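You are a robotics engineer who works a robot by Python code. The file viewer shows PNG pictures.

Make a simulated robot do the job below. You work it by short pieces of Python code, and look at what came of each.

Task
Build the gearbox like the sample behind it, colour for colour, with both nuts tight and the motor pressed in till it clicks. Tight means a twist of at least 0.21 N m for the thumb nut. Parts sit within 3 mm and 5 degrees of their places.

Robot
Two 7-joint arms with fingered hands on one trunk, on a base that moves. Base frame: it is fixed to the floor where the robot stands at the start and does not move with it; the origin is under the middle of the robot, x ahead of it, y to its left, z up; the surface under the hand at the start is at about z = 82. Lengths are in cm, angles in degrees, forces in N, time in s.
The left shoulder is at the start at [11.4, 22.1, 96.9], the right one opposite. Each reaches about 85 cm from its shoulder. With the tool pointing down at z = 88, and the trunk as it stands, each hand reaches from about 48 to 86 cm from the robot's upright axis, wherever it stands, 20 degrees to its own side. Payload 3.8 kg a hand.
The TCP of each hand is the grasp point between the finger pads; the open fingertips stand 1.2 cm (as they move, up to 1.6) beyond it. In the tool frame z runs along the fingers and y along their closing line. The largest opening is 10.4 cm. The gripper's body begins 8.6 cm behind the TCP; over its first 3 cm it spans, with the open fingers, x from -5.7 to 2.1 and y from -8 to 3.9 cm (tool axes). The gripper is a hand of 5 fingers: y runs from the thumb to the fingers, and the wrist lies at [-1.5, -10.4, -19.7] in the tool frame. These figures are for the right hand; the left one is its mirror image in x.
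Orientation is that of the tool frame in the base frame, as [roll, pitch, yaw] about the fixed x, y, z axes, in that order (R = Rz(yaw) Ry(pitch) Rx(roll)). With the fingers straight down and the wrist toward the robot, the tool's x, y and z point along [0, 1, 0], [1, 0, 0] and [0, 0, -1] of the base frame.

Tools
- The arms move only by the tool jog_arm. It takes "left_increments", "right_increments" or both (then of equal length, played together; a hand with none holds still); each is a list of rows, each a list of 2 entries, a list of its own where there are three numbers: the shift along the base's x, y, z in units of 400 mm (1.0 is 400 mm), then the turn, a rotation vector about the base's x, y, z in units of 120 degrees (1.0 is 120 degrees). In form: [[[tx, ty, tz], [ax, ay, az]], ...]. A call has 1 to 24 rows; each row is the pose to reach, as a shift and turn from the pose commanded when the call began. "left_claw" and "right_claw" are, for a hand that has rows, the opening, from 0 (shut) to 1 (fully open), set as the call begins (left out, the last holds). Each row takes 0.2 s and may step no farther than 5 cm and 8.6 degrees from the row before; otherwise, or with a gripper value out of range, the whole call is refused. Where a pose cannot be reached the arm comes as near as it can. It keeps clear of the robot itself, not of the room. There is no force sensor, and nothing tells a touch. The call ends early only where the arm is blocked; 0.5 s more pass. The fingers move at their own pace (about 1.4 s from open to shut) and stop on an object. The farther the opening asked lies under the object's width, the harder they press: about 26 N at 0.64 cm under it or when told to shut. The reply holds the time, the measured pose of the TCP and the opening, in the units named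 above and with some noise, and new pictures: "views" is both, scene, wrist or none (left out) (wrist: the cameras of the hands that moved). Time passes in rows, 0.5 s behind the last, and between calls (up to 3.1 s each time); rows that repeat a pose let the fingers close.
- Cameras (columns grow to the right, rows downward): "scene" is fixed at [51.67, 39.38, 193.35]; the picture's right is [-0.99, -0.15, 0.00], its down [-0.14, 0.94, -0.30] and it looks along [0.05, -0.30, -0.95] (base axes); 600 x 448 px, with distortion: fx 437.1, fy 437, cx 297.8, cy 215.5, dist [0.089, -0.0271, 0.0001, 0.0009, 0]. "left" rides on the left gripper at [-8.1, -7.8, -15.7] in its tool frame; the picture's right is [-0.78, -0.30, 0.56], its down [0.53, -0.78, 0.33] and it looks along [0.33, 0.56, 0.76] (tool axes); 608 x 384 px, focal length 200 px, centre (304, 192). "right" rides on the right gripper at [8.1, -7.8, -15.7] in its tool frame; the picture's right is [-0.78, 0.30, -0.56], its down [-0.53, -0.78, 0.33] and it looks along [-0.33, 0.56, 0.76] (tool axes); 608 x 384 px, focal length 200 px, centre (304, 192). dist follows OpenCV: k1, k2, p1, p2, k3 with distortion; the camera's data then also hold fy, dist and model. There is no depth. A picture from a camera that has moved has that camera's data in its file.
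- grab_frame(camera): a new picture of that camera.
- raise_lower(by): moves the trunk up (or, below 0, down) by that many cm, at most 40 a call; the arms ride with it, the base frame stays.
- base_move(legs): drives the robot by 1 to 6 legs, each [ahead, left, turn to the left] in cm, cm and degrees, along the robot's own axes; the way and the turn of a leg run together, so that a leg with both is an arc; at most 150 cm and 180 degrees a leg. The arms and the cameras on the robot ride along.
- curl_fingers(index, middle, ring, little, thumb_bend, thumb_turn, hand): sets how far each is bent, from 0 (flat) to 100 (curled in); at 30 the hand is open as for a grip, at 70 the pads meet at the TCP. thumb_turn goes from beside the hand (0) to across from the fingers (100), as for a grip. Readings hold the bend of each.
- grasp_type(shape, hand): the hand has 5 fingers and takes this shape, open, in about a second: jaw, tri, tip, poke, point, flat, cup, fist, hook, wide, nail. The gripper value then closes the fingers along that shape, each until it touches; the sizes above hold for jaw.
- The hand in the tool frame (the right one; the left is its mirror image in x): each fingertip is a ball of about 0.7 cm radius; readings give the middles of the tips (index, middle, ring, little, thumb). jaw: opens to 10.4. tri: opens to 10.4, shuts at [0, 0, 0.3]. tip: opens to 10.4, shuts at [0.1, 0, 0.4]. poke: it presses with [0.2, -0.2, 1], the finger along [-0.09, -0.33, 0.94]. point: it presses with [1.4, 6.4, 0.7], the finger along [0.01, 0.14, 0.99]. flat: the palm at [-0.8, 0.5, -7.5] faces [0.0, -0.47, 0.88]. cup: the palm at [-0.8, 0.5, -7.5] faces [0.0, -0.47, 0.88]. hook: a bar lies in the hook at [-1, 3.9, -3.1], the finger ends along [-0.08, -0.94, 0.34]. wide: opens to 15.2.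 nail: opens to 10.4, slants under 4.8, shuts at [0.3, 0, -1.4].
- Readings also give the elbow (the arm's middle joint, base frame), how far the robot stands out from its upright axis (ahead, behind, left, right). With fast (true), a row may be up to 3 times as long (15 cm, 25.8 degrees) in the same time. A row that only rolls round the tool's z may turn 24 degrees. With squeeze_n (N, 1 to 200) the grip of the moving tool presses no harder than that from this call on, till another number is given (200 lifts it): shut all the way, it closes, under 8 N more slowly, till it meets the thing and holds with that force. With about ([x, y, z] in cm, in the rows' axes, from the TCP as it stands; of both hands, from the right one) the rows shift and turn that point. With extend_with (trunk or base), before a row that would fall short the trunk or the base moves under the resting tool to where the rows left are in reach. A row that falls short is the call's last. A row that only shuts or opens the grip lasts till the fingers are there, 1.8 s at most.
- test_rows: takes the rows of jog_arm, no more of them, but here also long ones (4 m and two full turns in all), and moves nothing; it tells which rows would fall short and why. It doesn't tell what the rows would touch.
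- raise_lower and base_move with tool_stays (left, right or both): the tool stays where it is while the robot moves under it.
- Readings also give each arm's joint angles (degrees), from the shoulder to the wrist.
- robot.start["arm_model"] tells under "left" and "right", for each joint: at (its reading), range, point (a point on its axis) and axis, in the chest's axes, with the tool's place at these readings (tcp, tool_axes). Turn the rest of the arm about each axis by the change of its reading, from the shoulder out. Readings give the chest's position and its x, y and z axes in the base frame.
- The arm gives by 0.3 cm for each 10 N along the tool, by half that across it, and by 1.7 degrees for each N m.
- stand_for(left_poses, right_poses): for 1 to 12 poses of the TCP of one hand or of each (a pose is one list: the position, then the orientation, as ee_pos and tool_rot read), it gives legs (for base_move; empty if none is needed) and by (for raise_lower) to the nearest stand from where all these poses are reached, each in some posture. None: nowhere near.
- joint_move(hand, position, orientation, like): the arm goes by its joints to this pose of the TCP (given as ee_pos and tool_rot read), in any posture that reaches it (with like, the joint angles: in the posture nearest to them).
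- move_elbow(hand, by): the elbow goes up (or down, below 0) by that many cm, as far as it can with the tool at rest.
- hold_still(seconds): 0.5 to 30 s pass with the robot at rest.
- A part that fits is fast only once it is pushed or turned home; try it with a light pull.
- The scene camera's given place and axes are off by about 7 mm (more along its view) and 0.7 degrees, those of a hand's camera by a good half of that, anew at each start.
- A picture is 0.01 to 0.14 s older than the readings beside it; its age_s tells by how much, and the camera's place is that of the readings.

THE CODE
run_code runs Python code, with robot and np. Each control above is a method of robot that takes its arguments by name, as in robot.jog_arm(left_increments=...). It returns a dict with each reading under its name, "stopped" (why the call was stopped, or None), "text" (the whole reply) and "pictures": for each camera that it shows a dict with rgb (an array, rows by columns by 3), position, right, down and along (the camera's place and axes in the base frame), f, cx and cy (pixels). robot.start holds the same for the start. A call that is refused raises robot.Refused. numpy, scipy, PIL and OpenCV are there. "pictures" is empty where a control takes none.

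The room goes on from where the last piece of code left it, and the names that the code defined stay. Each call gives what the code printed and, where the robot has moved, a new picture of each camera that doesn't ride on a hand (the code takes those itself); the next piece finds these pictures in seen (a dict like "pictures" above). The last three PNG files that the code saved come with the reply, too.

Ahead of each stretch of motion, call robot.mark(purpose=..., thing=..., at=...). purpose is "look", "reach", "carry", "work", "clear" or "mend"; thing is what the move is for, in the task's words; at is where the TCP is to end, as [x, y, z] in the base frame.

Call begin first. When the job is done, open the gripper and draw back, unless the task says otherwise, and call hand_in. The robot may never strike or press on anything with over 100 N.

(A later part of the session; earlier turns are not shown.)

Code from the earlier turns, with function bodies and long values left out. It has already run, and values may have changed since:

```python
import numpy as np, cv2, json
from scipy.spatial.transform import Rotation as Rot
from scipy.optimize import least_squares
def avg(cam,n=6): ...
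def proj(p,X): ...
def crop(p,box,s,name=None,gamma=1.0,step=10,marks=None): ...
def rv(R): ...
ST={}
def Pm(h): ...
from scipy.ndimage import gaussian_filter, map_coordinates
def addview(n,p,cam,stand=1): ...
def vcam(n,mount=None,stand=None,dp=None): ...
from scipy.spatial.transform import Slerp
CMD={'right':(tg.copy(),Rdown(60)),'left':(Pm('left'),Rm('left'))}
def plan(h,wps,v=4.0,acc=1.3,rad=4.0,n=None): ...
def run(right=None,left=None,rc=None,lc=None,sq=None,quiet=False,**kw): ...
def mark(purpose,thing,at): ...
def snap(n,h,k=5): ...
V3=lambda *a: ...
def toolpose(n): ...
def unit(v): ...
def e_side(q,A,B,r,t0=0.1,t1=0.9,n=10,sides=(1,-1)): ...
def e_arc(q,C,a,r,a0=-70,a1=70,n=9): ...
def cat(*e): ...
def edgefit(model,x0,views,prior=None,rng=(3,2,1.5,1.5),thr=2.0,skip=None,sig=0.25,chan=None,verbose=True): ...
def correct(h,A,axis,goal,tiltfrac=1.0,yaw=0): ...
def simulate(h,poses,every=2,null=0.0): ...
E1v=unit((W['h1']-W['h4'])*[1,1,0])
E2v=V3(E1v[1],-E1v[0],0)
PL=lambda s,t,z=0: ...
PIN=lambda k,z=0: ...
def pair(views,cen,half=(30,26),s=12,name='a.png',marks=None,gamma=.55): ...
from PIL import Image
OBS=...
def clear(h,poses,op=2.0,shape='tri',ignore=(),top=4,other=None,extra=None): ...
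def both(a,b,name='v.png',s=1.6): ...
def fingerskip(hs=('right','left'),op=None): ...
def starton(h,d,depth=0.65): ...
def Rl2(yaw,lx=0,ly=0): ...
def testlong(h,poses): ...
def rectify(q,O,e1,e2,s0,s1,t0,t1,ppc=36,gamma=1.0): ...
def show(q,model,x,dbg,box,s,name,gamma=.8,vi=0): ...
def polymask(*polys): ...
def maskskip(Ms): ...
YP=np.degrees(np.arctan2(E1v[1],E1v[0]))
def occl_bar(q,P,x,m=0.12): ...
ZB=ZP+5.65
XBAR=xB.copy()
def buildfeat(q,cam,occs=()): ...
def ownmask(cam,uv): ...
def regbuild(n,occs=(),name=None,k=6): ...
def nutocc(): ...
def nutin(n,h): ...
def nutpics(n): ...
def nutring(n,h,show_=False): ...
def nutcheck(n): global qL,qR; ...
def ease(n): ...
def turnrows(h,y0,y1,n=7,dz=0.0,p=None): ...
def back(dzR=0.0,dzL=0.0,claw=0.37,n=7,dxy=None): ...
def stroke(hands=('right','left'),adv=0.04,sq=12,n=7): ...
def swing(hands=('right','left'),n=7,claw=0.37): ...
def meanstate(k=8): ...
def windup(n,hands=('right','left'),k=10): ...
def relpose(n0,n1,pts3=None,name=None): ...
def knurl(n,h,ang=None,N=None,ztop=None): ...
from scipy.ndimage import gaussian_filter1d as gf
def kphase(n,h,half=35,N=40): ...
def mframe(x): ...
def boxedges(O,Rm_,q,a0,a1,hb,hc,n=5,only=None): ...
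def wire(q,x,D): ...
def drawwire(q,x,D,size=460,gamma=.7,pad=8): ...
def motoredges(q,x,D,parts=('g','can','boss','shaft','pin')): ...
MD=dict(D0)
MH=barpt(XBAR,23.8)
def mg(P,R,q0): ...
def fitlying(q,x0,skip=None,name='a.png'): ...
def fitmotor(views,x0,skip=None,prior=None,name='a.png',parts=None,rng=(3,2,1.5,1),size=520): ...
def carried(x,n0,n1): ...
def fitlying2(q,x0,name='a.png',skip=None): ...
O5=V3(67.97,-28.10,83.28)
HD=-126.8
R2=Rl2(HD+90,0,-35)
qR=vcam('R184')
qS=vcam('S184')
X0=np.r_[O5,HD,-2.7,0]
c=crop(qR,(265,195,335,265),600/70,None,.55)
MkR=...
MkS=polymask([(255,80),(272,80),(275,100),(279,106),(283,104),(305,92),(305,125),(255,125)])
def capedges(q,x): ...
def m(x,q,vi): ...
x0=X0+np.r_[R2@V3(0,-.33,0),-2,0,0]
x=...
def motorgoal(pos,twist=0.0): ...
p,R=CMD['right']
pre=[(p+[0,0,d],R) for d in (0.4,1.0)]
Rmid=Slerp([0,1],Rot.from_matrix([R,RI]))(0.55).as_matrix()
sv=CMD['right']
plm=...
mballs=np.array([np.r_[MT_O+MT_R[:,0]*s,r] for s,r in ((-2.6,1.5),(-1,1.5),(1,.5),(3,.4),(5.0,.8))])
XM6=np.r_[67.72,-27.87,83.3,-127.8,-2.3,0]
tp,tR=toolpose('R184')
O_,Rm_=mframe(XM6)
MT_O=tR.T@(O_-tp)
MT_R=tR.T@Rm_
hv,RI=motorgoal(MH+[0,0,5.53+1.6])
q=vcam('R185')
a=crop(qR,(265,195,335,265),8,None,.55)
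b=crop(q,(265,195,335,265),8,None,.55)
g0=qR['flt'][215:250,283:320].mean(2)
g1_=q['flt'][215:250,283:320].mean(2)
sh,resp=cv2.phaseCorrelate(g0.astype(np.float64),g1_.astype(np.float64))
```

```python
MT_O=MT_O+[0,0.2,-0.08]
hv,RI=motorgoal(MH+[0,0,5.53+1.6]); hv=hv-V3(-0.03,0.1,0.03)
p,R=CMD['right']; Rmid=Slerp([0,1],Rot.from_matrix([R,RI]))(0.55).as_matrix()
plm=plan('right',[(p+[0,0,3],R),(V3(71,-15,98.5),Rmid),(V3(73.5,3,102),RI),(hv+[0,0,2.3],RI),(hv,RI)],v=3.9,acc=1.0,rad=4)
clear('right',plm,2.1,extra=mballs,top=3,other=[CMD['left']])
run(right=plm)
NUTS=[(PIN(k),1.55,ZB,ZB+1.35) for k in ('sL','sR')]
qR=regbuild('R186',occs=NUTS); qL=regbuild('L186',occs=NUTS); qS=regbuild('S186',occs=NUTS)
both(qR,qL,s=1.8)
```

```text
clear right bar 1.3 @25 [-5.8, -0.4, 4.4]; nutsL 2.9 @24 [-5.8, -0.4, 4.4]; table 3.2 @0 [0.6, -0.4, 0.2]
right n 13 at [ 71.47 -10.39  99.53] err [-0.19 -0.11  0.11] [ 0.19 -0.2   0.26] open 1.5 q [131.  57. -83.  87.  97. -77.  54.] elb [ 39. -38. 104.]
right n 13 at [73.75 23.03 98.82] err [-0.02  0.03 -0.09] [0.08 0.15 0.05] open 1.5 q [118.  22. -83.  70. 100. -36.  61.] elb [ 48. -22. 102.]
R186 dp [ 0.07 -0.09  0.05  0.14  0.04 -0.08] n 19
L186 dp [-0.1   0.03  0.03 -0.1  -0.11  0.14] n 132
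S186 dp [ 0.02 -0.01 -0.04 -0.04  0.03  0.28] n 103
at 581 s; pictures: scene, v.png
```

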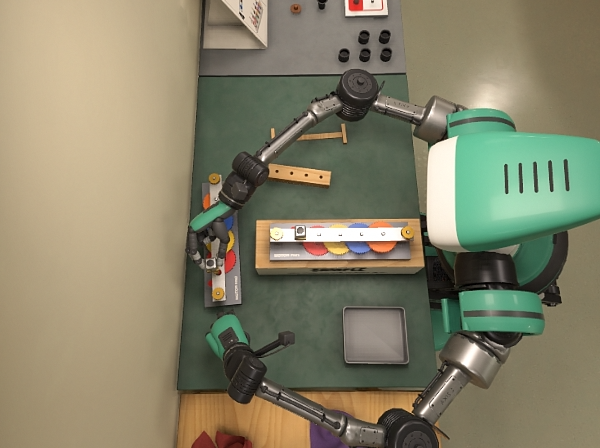

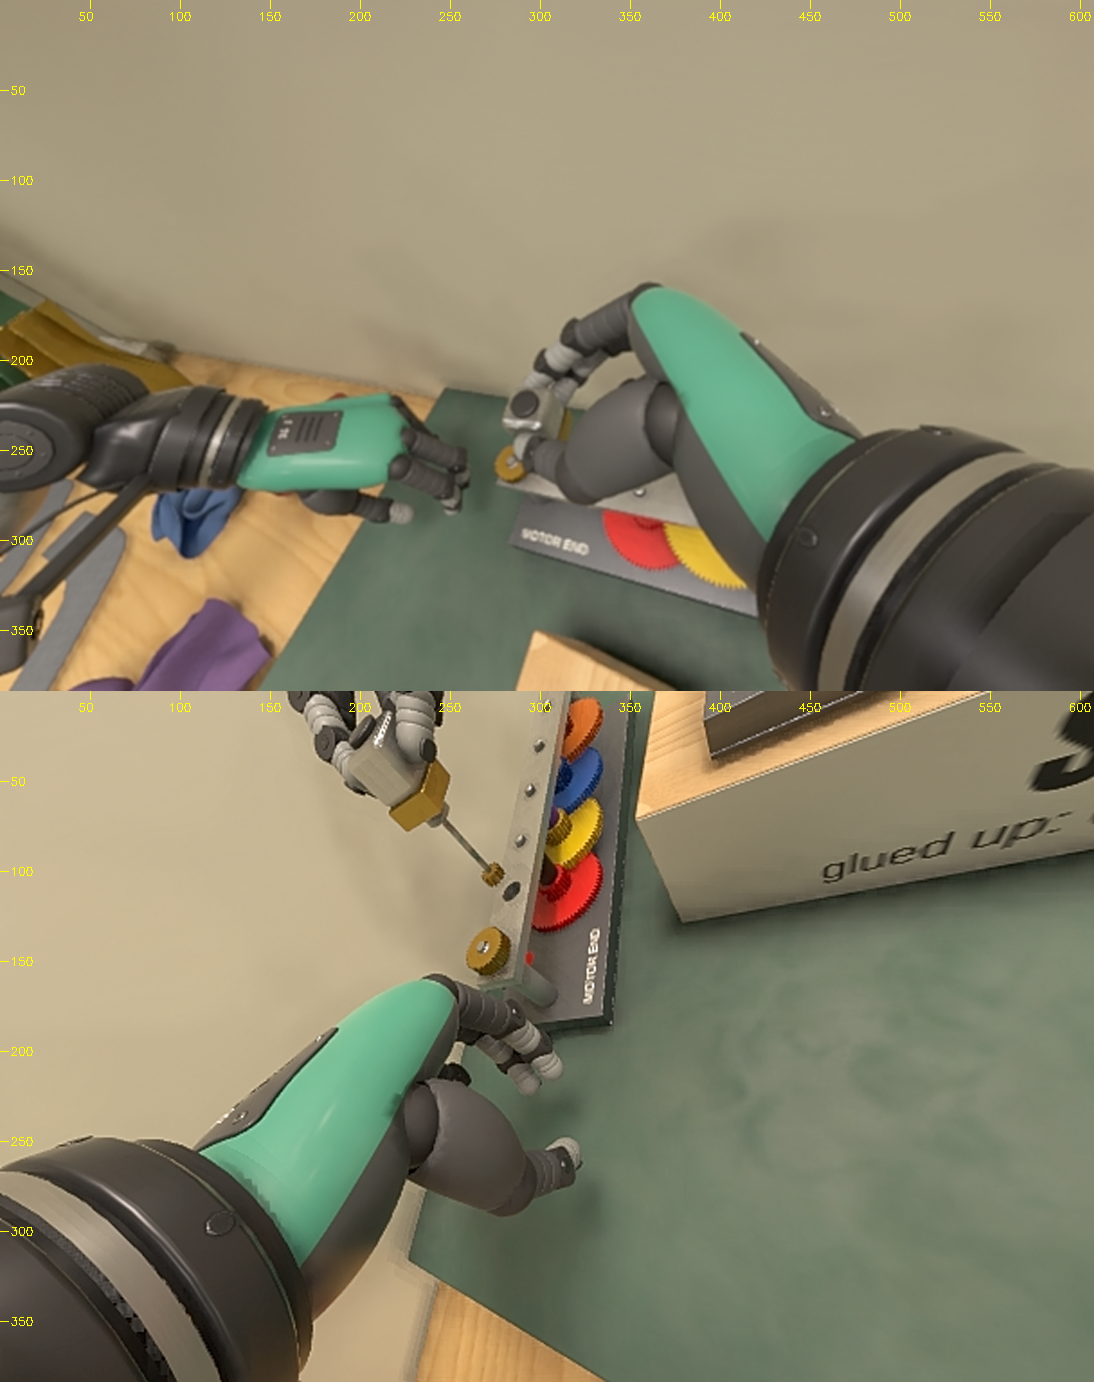

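```python
def upx(O,tx=0,ty=0,tw=0):
    """upright parametrisation -> mframe vector"""
    a=unit(V3(-tx,-ty,-1)); b=Rot.from_euler('z',tw,degrees=True).apply(E2v); b=unit(b-(b@a)*a)
    return V3(*O),np.stack([a,b,np.cross(a,b)],1)
_mframe0=mframe
def mframe(x):
    if isinstance(x,tuple): return x
    return _mframe0(x)
tp,tR=toolpose('R186'); O_=tp+tR@MT_O; Rm_=tR@MT_R; print(O_-MH,Rm_[:,0])
xu=np.r_[O_,-Rm_[0,0],-Rm_[1,0],0]
F=lambda x:upx(x[:3],x[3],x[4],x[5])
ims=[drawwire(q,F(xu),MD,600,gamma=.7) for q in (qR,qL,qS)]
Image.fromarray(np.hstack(ims)).save('a.png')
raw=[]
for q,half in ((qR,32),(qL,48),(qS,14)):
    c=proj(q,O_+[0,0,1.5 if q is qR else -1]).astype(int); c=np.clip(c,half,[608-half,384-half]); raw.append(cv2.resize(crop(q,(c[0]-half,c[1]-half,c[0]+half,c[1]+half),300/half,None,.7),(600,600)))
Image.fromarray(np.hstack(raw)).save('b.png')
```

```text
[-0.03 -0.11  7.09] [ 0. -0. -1.]
at 581 s; pictures: a.png, b.png
```

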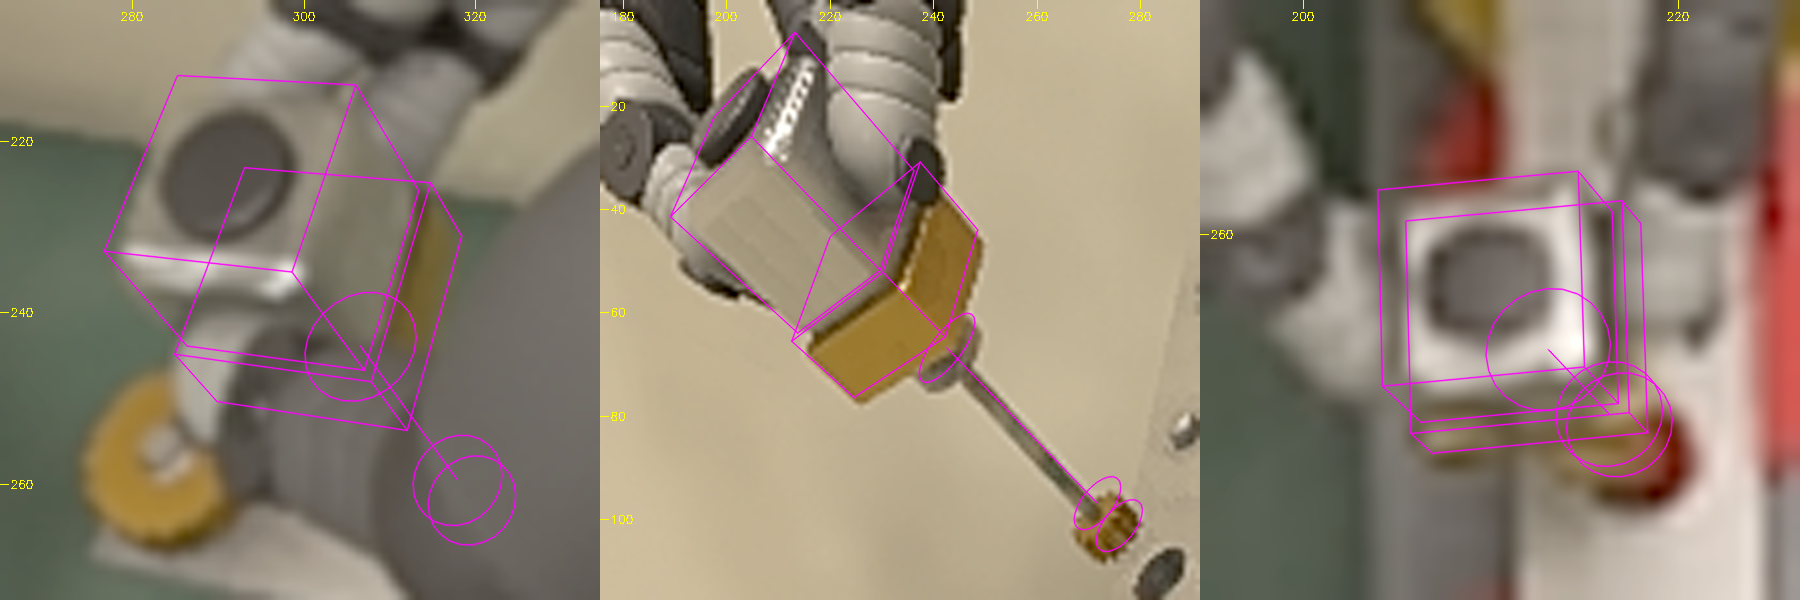

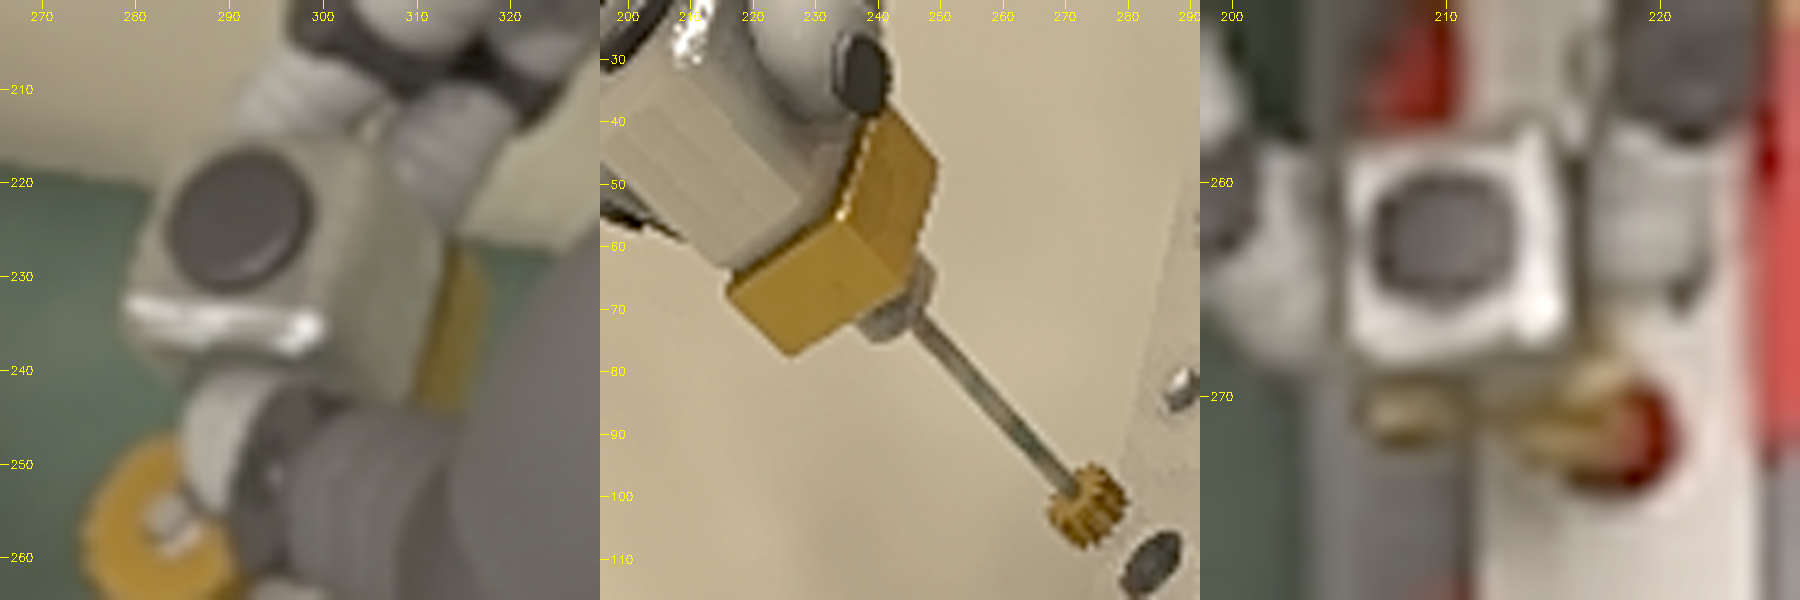

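```python
def mpt(fr,a,b=0,c=0): return fr[0]+fr[1]@V3(a,b,c)
fr=F(xu); print(fr[1])
# b = +t (toward wall), c = a x b
def res(x):
    fr=F(x[:6]); w,lg,lcap=x[6:9]; sgn=np.sign(fr[1][:,2]@E1v); r=[]
    for (a_,b_,c_),u in [((-lg,-w,w),(234.5,55.5)),((0,-w,w),(244.5,66)),((-lg,w,w),(215.7,67)),((0,w,w),(226,77.5)),((0,-w,-w),(249.8,47)),((4.82,0,0),(271,99.5))]:
        r+=list(proj(qL,mpt(fr,a_,b_,c_*sgn))-u)
    r+=list((proj(qR,mpt(fr,-lcap))-(291,223.5))); r+=list((proj(qS,mpt(fr,-lcap))-(210,262.3))*2); r+=list((proj(qL,mpt(fr,-lcap))-(201,21))*.5)
    r+=list((proj(qS,mpt(fr,5.3))-(215.8,270.3))*1)
    return np.r_[r,(x[6]-1.26)/.05,(x[7]-1.22)/.05,(x[8]-3.7)/.1]
so=least_squares(res,np.r_[xu,1.26,1.22,3.7]); print(so.x,np.round(so.fun,1))
xu=so.x[:6]; MD.update(wg=so.x[6],hg=so.x[6],lg=so.x[7],lcap=so.x[8],rcap=.76,rs=.15,rp=.68)
def capfull(q,fr): return e_arc(q,mpt(fr,-MD['lcap']),fr[1][:,0],MD['rcap'],100,260,10)
def mot3(x,q,vi):
    fr=F(x[:6])
    if vi==0: P,T=cat(capfull(q,fr),e_arc(q,mpt(fr,-MD['lcap']+.12),fr[1][:,0],MD['rcap'],-75,75,9)); return P+x[6]*q['right']+x[7]*q['down'],T
    if vi==1: return cat(motoredges(q,fr,MD,('g','shaft')),e_side(q,mpt(fr,0),mpt(fr,MD['lb']),MD['rb'],.6,.9,2),e_arc(q,mpt(fr,MD['lb']),fr[1][:,0],MD['rb'],-70,70,7),e_side(q,mpt(fr,MD['p0']),mpt(fr,MD['p1']),MD['rp'],.25,.75,2),e_arc(q,mpt(fr,MD['p1']),fr[1][:,0],MD['rp']-.03,-70,70,7),e_arc(q,mpt(fr,MD['p0']),fr[1][:,0],MD['rp']-.03,110,250,6))
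    P,T=e_arc(q,mpt(fr,-MD['lcap']+.05),fr[1][:,0],MD['rcap'],0,340,18); return P+x[8]*q['right']+x[9]*q['down'],T
def hidL(q,vi,uv,P):
    # edges of the gearbox's top face that the can hides, and whatever the fingers cover
    return fingerskip(('right',))(q,vi,uv,P)
def motorfit(n,x0,name='a.png',skipL=None):
    qs=[vcam(c+n) for c in 'RLS']; fr0=F(x0)
    def sk(q,vi,uv,P):
        if vi!=1: return np.zeros(len(P),bool)
        loc=(P-fr0[0])@fr0[1]; cam=(q['position']-fr0[0])@fr0[1]
        back=(loc[:,0]<-MD['lg']+.15)&(((loc[:,1]*np.sign(cam[1]))<1.1)&((loc[:,2]*np.sign(cam[2]))<1.1))
        h=back|hidL(q,vi,uv,P)|occl_bar(q,P,XBAR,m=.0)&(P[:,2]<ZB-.02)
        return h
    x,sd,dbg=edgefit(mot3,np.r_[x0,0,0,0,0],qs,rng=(2,1.5,1,1),thr=2,skip=sk,prior=lambda x:np.r_[x[6:8]/.05,x[8:10]/.04],verbose=False)
    fr=F(x[:6]); d=lambda P:'s %+.3f t %+.3f z %.2f'%((P-MH)@E1v,(P-MH)@E2v,(P-MH)[2])
    print('face',d(fr[0]),'| pinion end',d(mpt(fr,MD['p1'])),'| tilt s %.2f t %.2f twist %.1f'%(np.degrees(-fr[1][:,0]@E1v),np.degrees(-fr[1][:,0]@E2v),x[5]),'sd',np.round(sd[:6],3).tolist(),[len(v) for v in dbg.values()])
    tp,tR=toolpose('R'+n); print('in tool',tR.T@(fr[0]-tp),tR.T@fr[1][:,0],'tool-CMD',tp-CMD['right'][0],'open',ST['right_opening'])
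    if name:
        ims=[]
        for vi,(q,half,zc) in enumerate(zip(qs,(26,48,13),(3,-.5,2))):
            c=proj(q,fr[0]+[0,0,zc]).astype(int); c=np.clip(c,half,[608-half,384-half]); ims.append(cv2.resize(show(q,mot3,x,dbg,(c[0]-half,c[1]-half,c[0]+half,c[1]+half),300/half,None,.7,vi),(600,600)))
        Image.fromarray(np.hstack(ims)).save(name)
    return x[:6]
xu=motorfit('186',xu)
```

```text
[[ 0.    0.97  0.24]
 [-0.    0.24 -0.97]
 [-1.    0.    0.  ]]
[73.48 23.4  96.42 -0.04 -0.02  2.48  1.24  1.18  3.74] [-0.4 -0.8  0.2  0.6 -0.4  0.2  0.1  0.2  0.2  0.1  0.  -0.4 -0.1  0.4 -0.  -0.4  0.   0.5 -0.2  0.1 -0.3 -0.7  0.4]
face s -0.059 t -0.028 z 6.86 | pinion end s -0.037 t +0.198 z 1.34 | tilt s -0.23 t -2.34 twist 2.3 sd [0.032, 0.024, 0.015, 0.004, 0.003, 0.502] [19, 72, 18]
in tool [-1.81 -0.19  1.76] [-0.84  0.02  0.54] tool-CMD [-0.06 -0.01 -0.01] open 1.5
at 581 s; pictures: a.png
```

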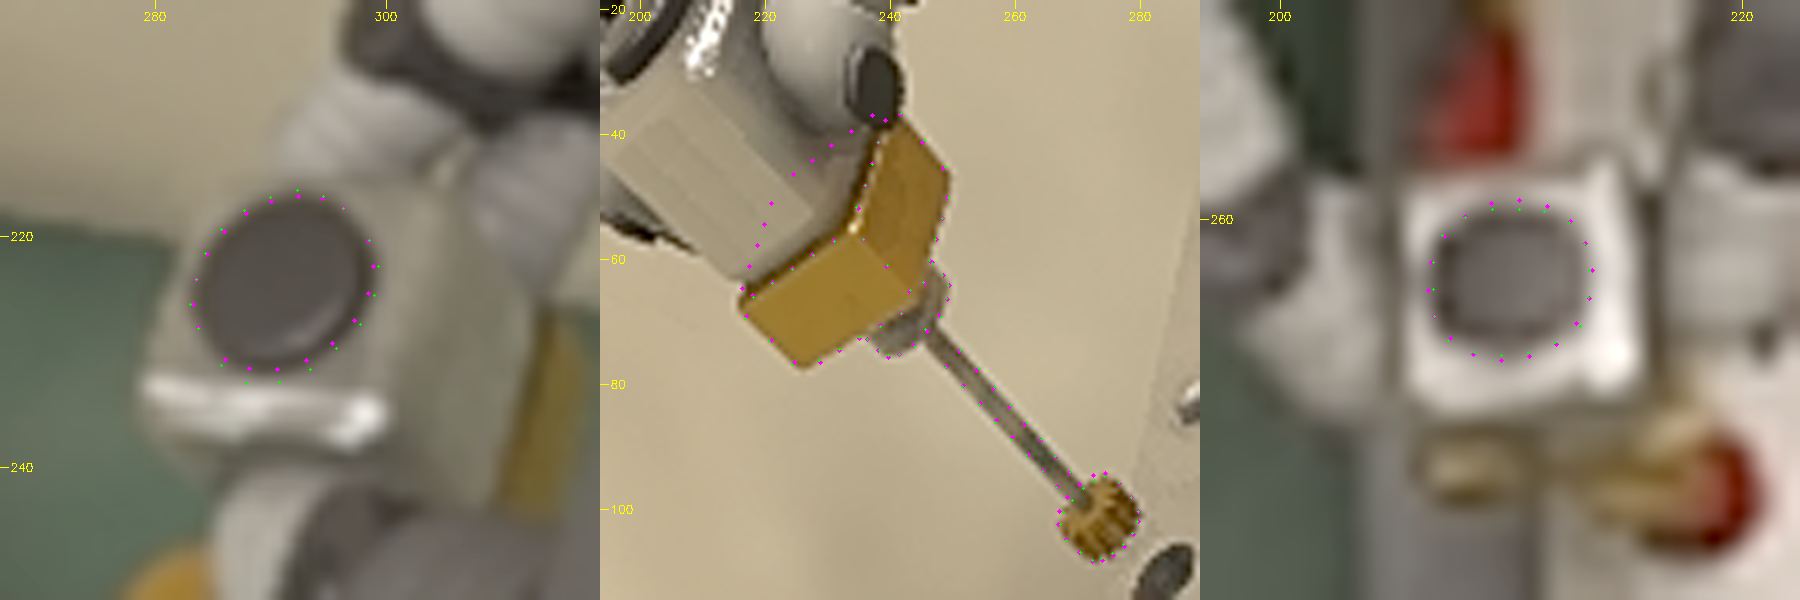

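```python
fr=F(xu)
p1,R1_=correct('right',mpt(fr,MD['p1']),-fr[1][:,0],MH+[0,0,0.35],tiltfrac=1.0,yaw=-xu[5])
p,R=CMD['right']; dz=p[2]-p1[2]; print(p1-p); sl=Slerp([0,1],Rot.from_matrix([R,R1_]))
run(right=[((p+p1)/2+[0,0,.45*dz],sl(.5).as_matrix())]+[(p1+[0,0,dz*f],R1_) for f in (0.8,0.45,0.15,0)])
def mlook(n,x0=None):
    global qR,qL,qS,MT_O,MT_R
    qR=regbuild('R'+n,occs=NUTS); qL=regbuild('L'+n,occs=NUTS+[(MH,1.0,ZB,ZB+4)]); qS=regbuild('S'+n,occs=NUTS+[(MH,1.8,ZB,ZB+10)])
    tp,tR=toolpose('R'+n)
    if x0 is None:
        O_=tp+tR@MT_O; Rm_=tR@MT_R; b=Rm_[:,1]*np.sign(Rm_[:,1]@E2v); x0=np.r_[O_,-Rm_[0,0],-Rm_[1,0],np.degrees(np.arctan2(b@E1v,b@E2v))]
    x=motorfit(n,x0); fr=F(x); MT_O=tR.T@(fr[0]-tp); MT_R=tR.T@fr[1]; return x
tp,tR=toolpose('R186'); MT_O=tR.T@(fr[0]-tp); MT_R=tR.T@fr[1]
xu=mlook('187')
```

```text
[ 0.09  0.08 -1.  ]
right n 5 at [73.96 23.12 97.69] err [ 0.09  0.04 -0.22] [-0.13  0.04 -0.03] open 1.5 q [119.  22. -85.  71.  97. -37.  67.] elb [ 48. -22. 102.]
R187 dp [ 0.22  0.01  0.01 -0.01  0.05 -0.02] n 18
L187 dp [-0.08  0.06  0.06 -0.04 -0.09  0.11] n 111
S187 dp [ 0.02 -0.   -0.04 -0.03  0.02  0.23] n 77
face s +0.001 t +0.045 z 5.78 | pinion end s +0.012 t +0.035 z 0.26 | tilt s -0.11 t 0.11 twist -1.1 sd [0.035, 0.025, 0.019, 0.004, 0.003, 0.52] [18, 70, 18]
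in tool [-1.74 -0.22  1.77] [-0.84  0.02  0.55] tool-CMD [ 0.02 -0.04 -0.16] open 1.5
at 582 s; pictures: scene, a.png
```

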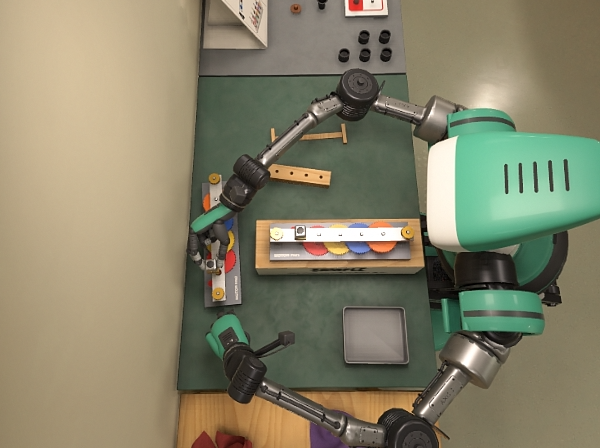

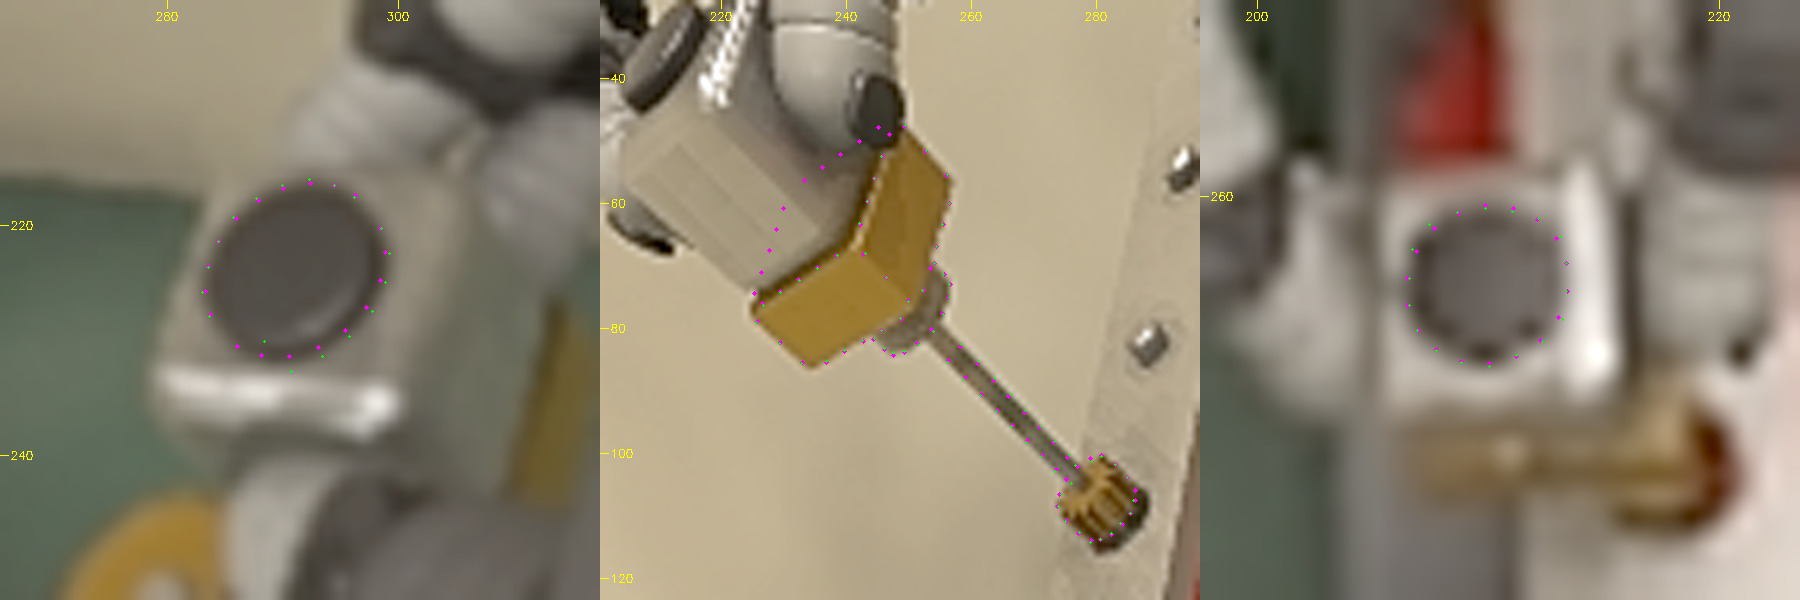

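```python
starton('right',-0.02*E2v,depth=0.75)
xu=mlook('188')
```

```text
right n 4 at [73.9  23.03 97.24] err [ 0.05 -0.04  0.08] [ 0.08 -0.03  0.1 ] open 1.5 q [118.  22. -85.  72.  97. -36.  67.] elb [ 48. -22. 101.]
R188 dp [ 0.06 -0.05  0.04  0.06  0.02 -0.07] n 17
L188 dp [-0.08  0.06  0.06 -0.05 -0.11  0.12] n 111
S188 dp [ 0.02 -0.   -0.04 -0.03  0.02  0.21] n 72
face s +0.033 t -0.013 z 5.11 | pinion end s +0.098 t -0.081 z -0.41 | tilt s -0.67 t 0.70 twist -1.4 sd [0.034, 0.024, 0.019, 0.004, 0.004, 0.597] [19, 63, 18]
in tool [-1.81 -0.24  1.85] [-0.83  0.01  0.55] tool-CMD [ 0.   -0.05  0.03] open 1.5
at 584 s; pictures: scene, a.png
```

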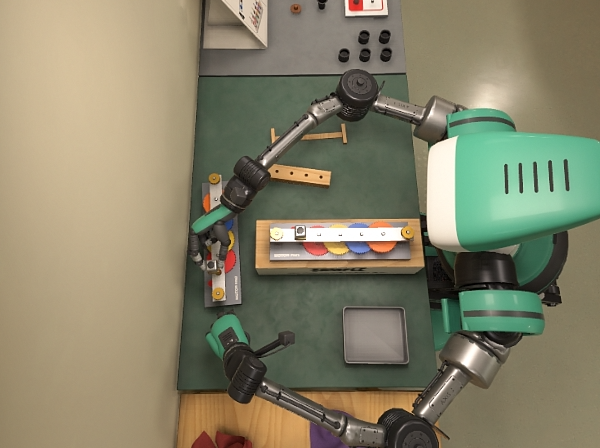

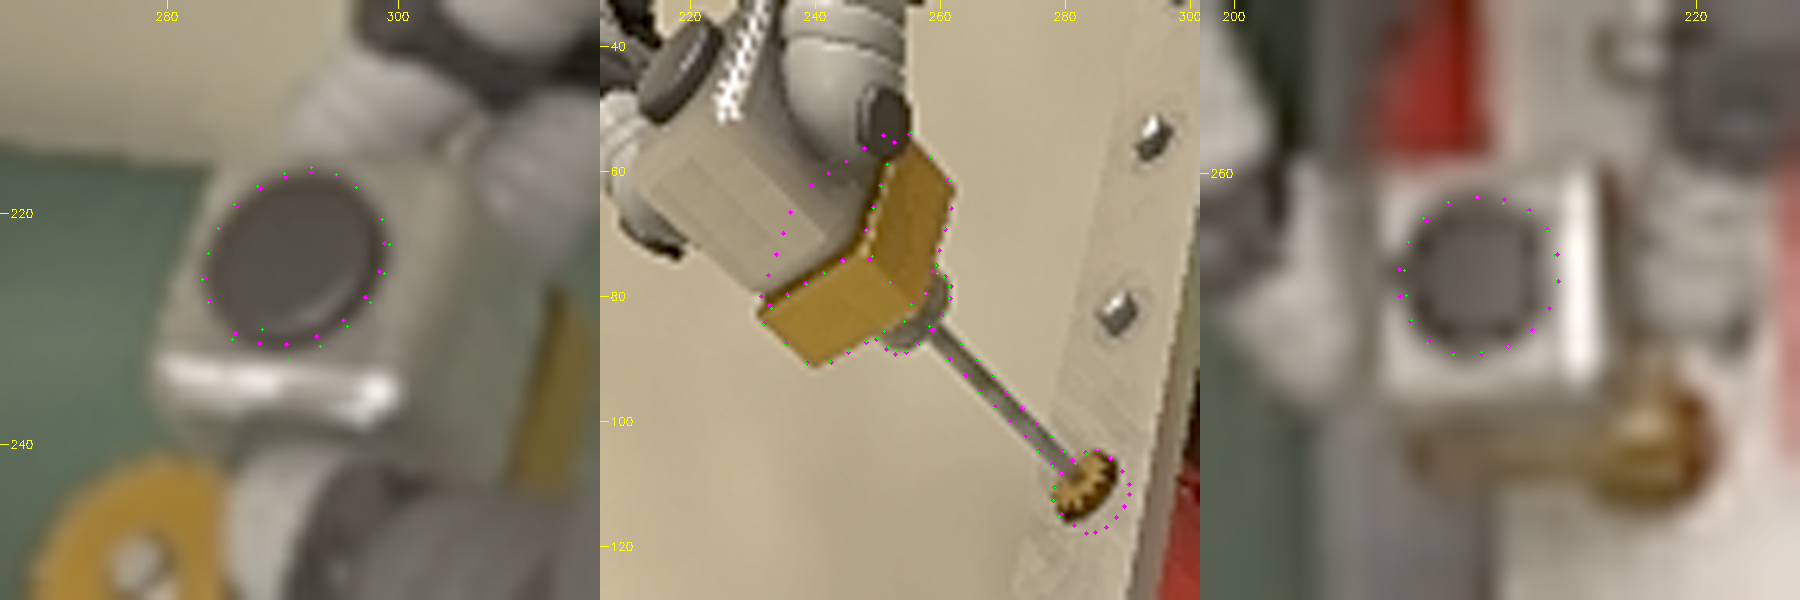

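```python
p,R=CMD['right']
run(right=[(p+[0,0,-d],R) for d in (0.3,0.75,1.2)])
e=Pm('right')-CMD['right'][0]
if e[2]<0.3:
    run(right=[(p+[0,0,-d],R) for d in (1.7,2.5,3.3,3.85,4.03)])
xu=mlook('189')
pair([qL],MH-[0,0,4.4],half=(26,22),s=16,name='b.png',gamma=.7)
```

```text
right n 3 at [73.85 23.09 95.93] err [ 0.    0.02 -0.03] [-0.11 -0.07 -0.  ] open 1.5 q [117.  22. -85.  72.  96. -35.  67.] elb [ 48. -22. 101.]
right n 5 at [73.76 22.99 93.01] err [-0.09 -0.08 -0.12] [ 0.08 -0.03 -0.1 ] open 1.52 q [116.  23. -88.  74.  95. -32.  68.] elb [ 48. -22. 100.]
R189 dp [-0.   -0.13 -0.    0.04 -0.01  0.02] n 27
L189 dp [-0.1   0.07  0.11 -0.04 -0.03  0.11] n 92
S189 dp [ 0.01 -0.01 -0.06 -0.01  0.01  0.13] n 72
face s -0.092 t -0.045 z 1.04 | pinion end s -0.041 t -0.248 z -4.48 | tilt s -0.53 t 2.10 twist -0.1 sd [0.036, 0.025, 0.028, 0.005, 0.004, 0.542] [18, 58, 18]
in tool [-1.86 -0.24  1.9 ] [-0.83 -0.01  0.55] tool-CMD [ 0.01 -0.19  0.05] open 1.52
at 586 s; pictures: scene, a.png, b.png
```

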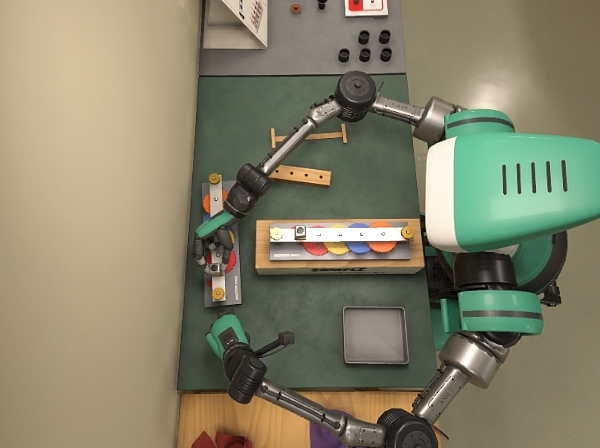

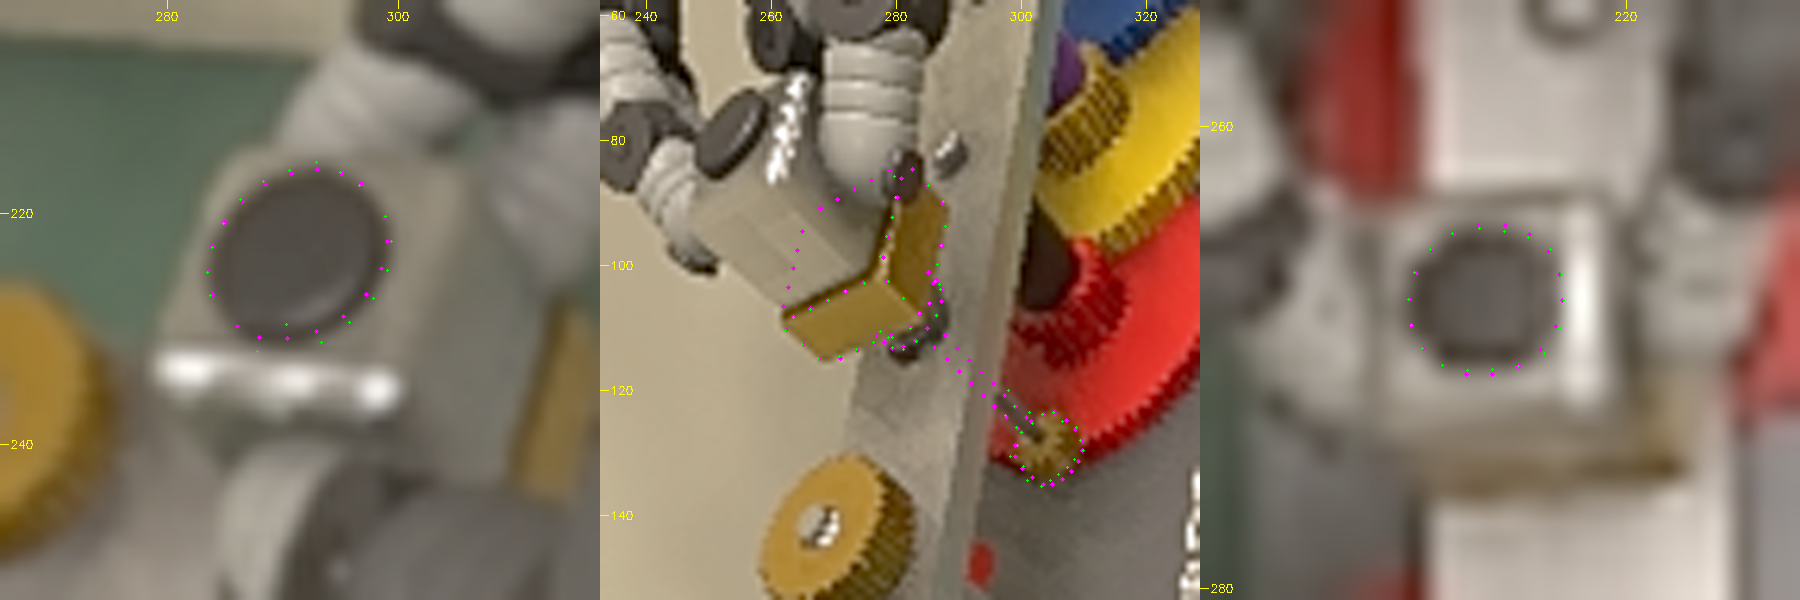

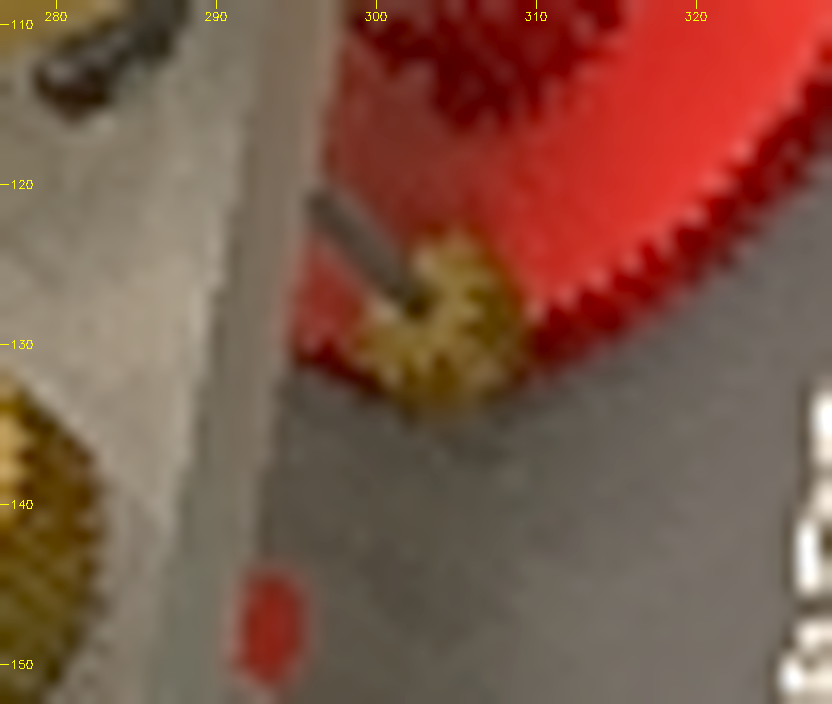

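```python
def phase(q,C,r,N,a0,a1,chan=None):
    th=np.radians(np.arange(a0,a1,360/N/16)); P=C+r*np.c_[np.cos(th),np.sin(th),0*th]; uv=proj(q,P)
    img=q['flt'].mean(2) if chan is None else chan(q['flt']); s=map_coordinates(img,[uv[:,1],uv[:,0]],order=3); s=s-gf(s,12,mode='wrap' if a1-a0>=360 else 'reflect')
    w=np.ones(len(s)) if a1-a0>=360 else np.hanning(len(s)); Z=(s*w*np.exp(-1j*N*th)).sum()/w.sum(); return (-np.degrees(np.angle(Z))/N)%(360/N),abs(Z)
q188=vcam('L188'); ims=[]
# pinion top face centre in that view
u=(282.8,110.0)
for n,zt in (('L188',5.11-4.82),('L187',5.78-4.82),('L189',1.04-4.82)):
    q=vcam(n); C=MH+[0,0,zt]
    if n=='L189': C=mpt(F(xu),4.82)
    ims.append(rectify(q,C,E2v,E1v,-1.2,1.2,-1.2,1.2,180,gamma=.7))
q=vcam('L179'); ims.append(rectify(q,PL(4.2,0,.88),E2v,E1v,-2.4,2.4,-3,1.8,90,gamma=.7))
Image.fromarray(np.hstack([i[:430,:430] for i in ims])).save('a.png')
```

```text
at 586 s; pictures: a.png
```

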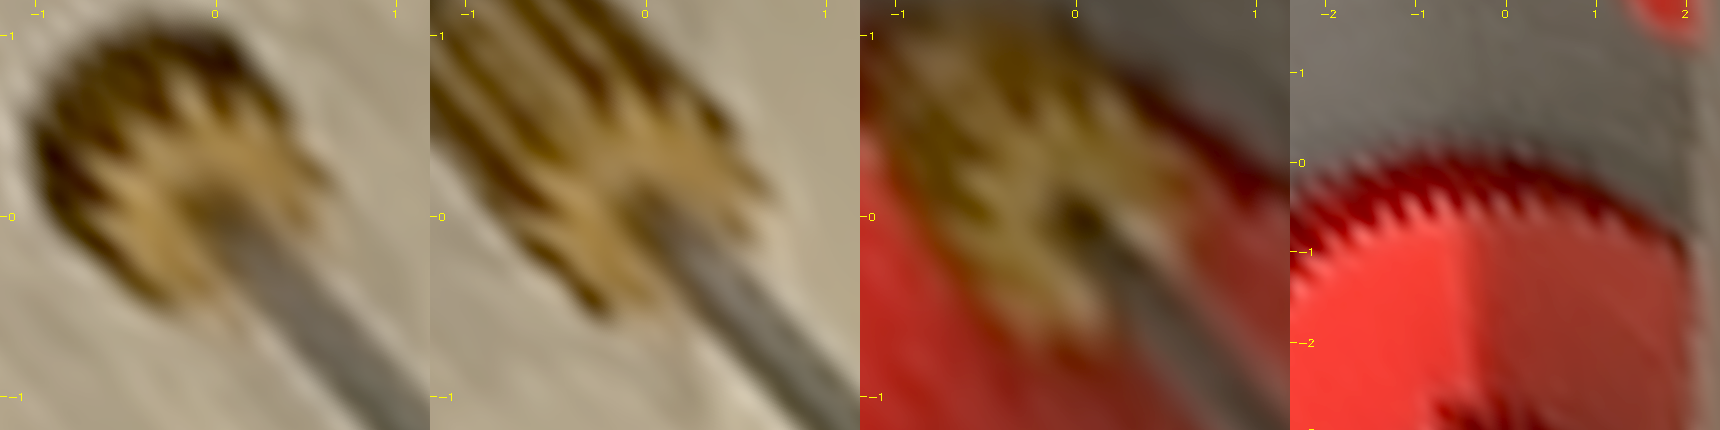

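```python
ph,am_=phase(vcam('L179'),PIN('h1',.86),3.6,72,80,135,chan=lambda f:f[...,0]); print('wheel tooth at t = %.2f'%(-np.radians((ph-YP+2.5)%5-2.5)*3.6),am_)
fr=F(xu)
p1,R1_=correct('right',mpt(fr,MD['lb']),-fr[1][:,0],MH+[0,0,0.14]-0.02*E1v,tiltfrac=0.85,yaw=0)
p,R=CMD['right']; dz=p[2]-p1[2]; print(p1-p)
run(right=[(p1+[0,0,dz*f],R1_) for f in (0.9,0.5,0.1,0)])
xu=mlook('190')
```

```text
wheel tooth at t = 0.01 5.590350647641843
[-0.05  0.08 -0.16]
right n 4 at [73.83 23.06 92.91] err [ 0.03 -0.09 -0.06] [0.28 0.24 0.17] open 1.55 q [116.  24. -89.  75.  93. -30.  69.] elb [ 48. -23. 100.]
R190 dp [ 0.02 -0.11  0.05  0.06  0.   -0.08] n 27
L190 dp [-0.11  0.04  0.11 -0.07 -0.01  0.1 ] n 88
S190 dp [ 0.01 -0.01 -0.04 -0.01  0.01  0.11] n 72
face s +0.055 t +0.025 z 0.94 | pinion end s +0.090 t -0.007 z -4.58 | tilt s -0.36 t 0.33 twist 0.0 sd [0.04, 0.027, 0.031, 0.005, 0.004, 0.618] [18, 58, 18]
in tool [-1.83 -0.23  1.91] [-0.83 -0.01  0.55] tool-CMD [ 0.   -0.14  0.1 ] open 1.55
at 587 s; pictures: scene, a.png
```

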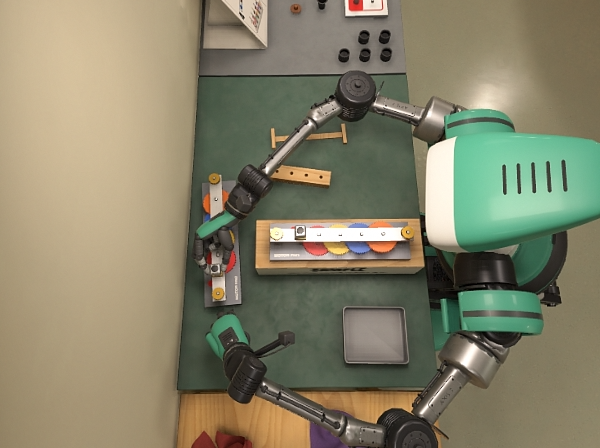

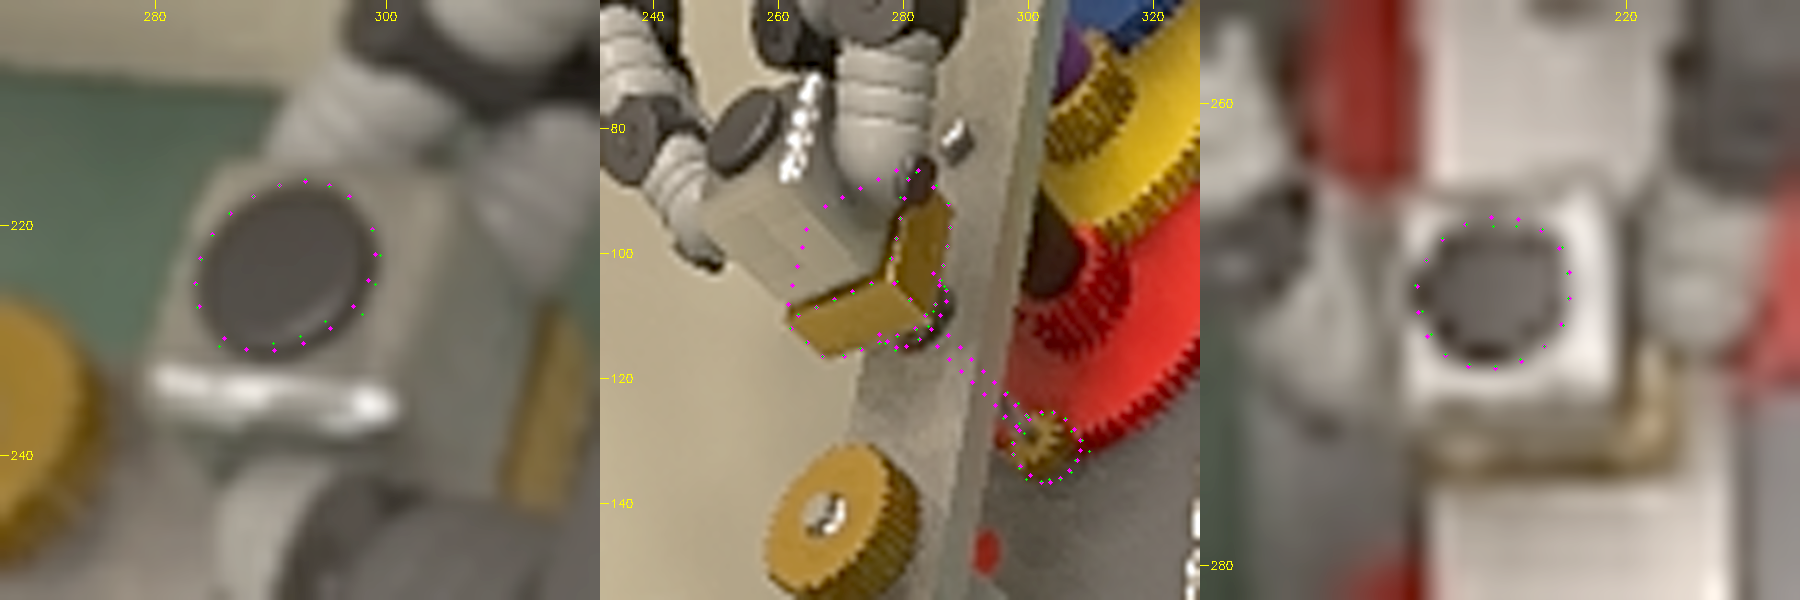

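```python
mark('work','motor',CMD['right'][0]-[0,0,1.0])
starton('right',-0.035*E1v-0.015*E2v,depth=0.62)
xu=mlook('191')
```

```text
right n 4 at [73.73 23.19 92.28] err [-0.06  0.07 -0.07] [0.29 0.18 0.09] open 1.55 q [116.  24. -89.  75.  92. -29.  69.] elb [ 48. -23.  99.]
R191 dp [ 0.11 -0.02 -0.05 -0.05  0.05 -0.04] n 28
L191 dp [-0.12  0.04  0.08 -0.09  0.01  0.07] n 87
S191 dp [ 0.01 -0.01 -0.04 -0.01  0.    0.09] n 73
face s -0.000 t +0.022 z 0.25 | pinion end s +0.068 t +0.031 z -5.28 | tilt s -0.71 t -0.10 twist -1.3 sd [0.04, 0.027, 0.033, 0.004, 0.004, 0.778] [18, 53, 17]
in tool [-1.76 -0.26  1.78] [-0.83 -0.    0.56] tool-CMD [ 0.04 -0.09 -0.09] open 1.55
at 588 s; pictures: scene, a.png
```

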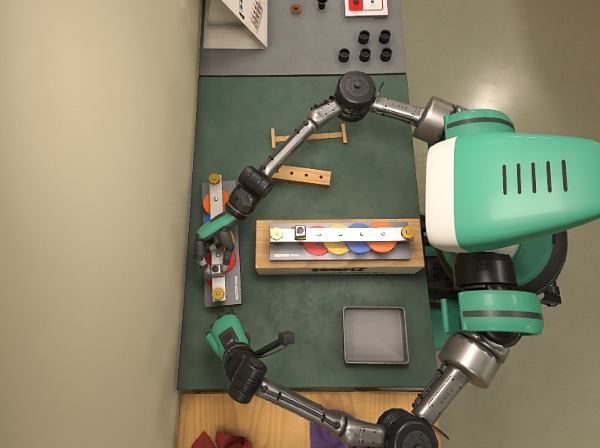

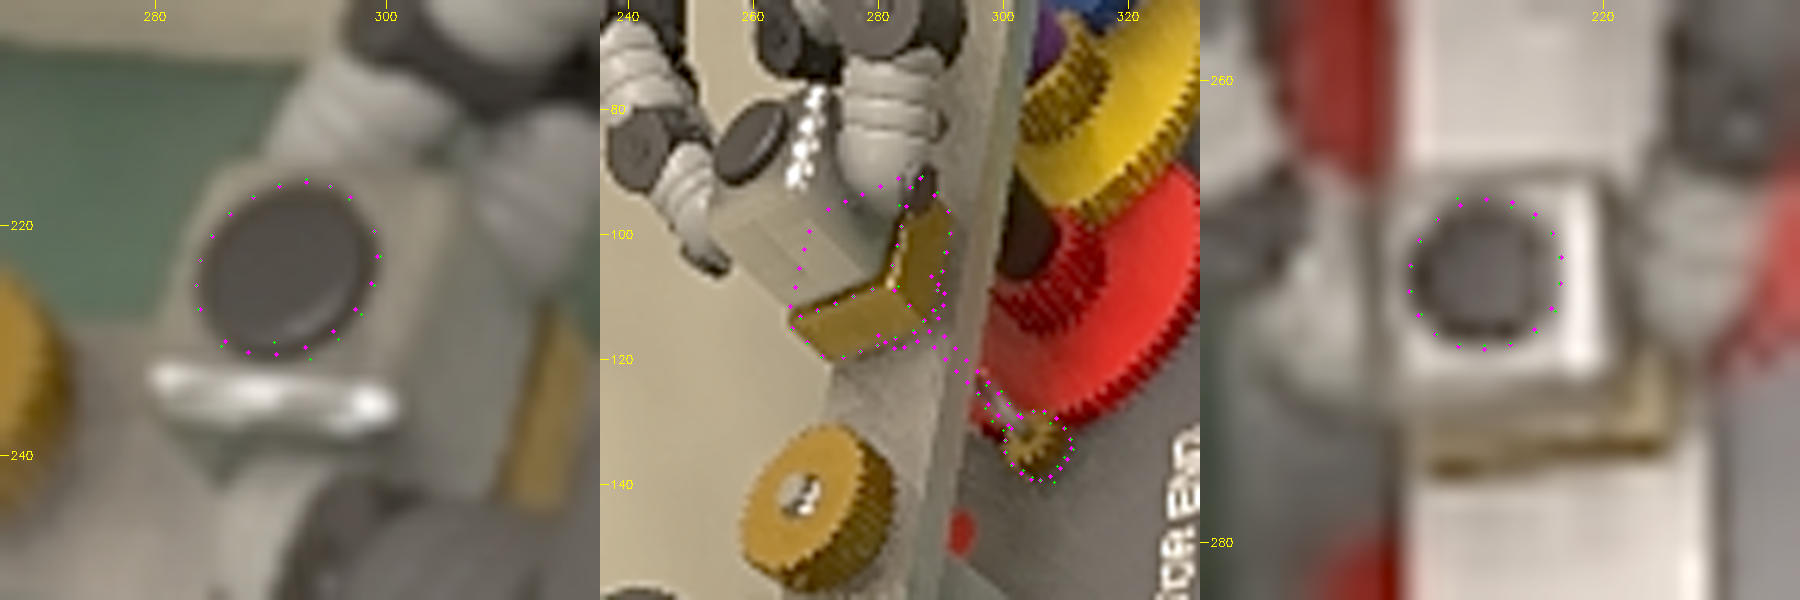

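```python
p,R=CMD['right']; PRESS0=p.copy()
run(right=[(p+0.35*max(0,d-0.25)*E1v+[0,0,-d],R) for d in (0.15,0.33,0.52,0.7)])
xu=mlook('192',x0=np.r_[xu[:2],ZB+0.1,0,0,xu[5]])
```

```text
right n 4 at [73.73 23.13 91.99] err [-0.02 -0.14  0.34] [ 0.44 -0.06  0.07] open 1.52 q [115.  24. -89.  75.  92. -29.  69.] elb [ 48. -23.  99.]
R192 dp [ 0.06 -0.11 -0.    0.01  0.02 -0.06] n 29
L192 dp [-0.13  0.04  0.1  -0.1   0.03  0.09] n 86
S192 dp [ 0.01 -0.01 -0.04 -0.01  0.    0.09] n 73
face s -0.001 t -0.081 z 0.16 | pinion end s +0.157 t -0.081 z -5.36 | tilt s -1.64 t -0.00 twist -1.7 sd [0.032, 0.026, 0.03, 0.005, 0.003, 0.645] [18, 45, 17]
in tool [-1.69 -0.33  1.71] [-0.82 -0.01  0.57] tool-CMD [ 0.03 -0.24  0.42] open 1.52
at 589 s; pictures: scene, a.png
```

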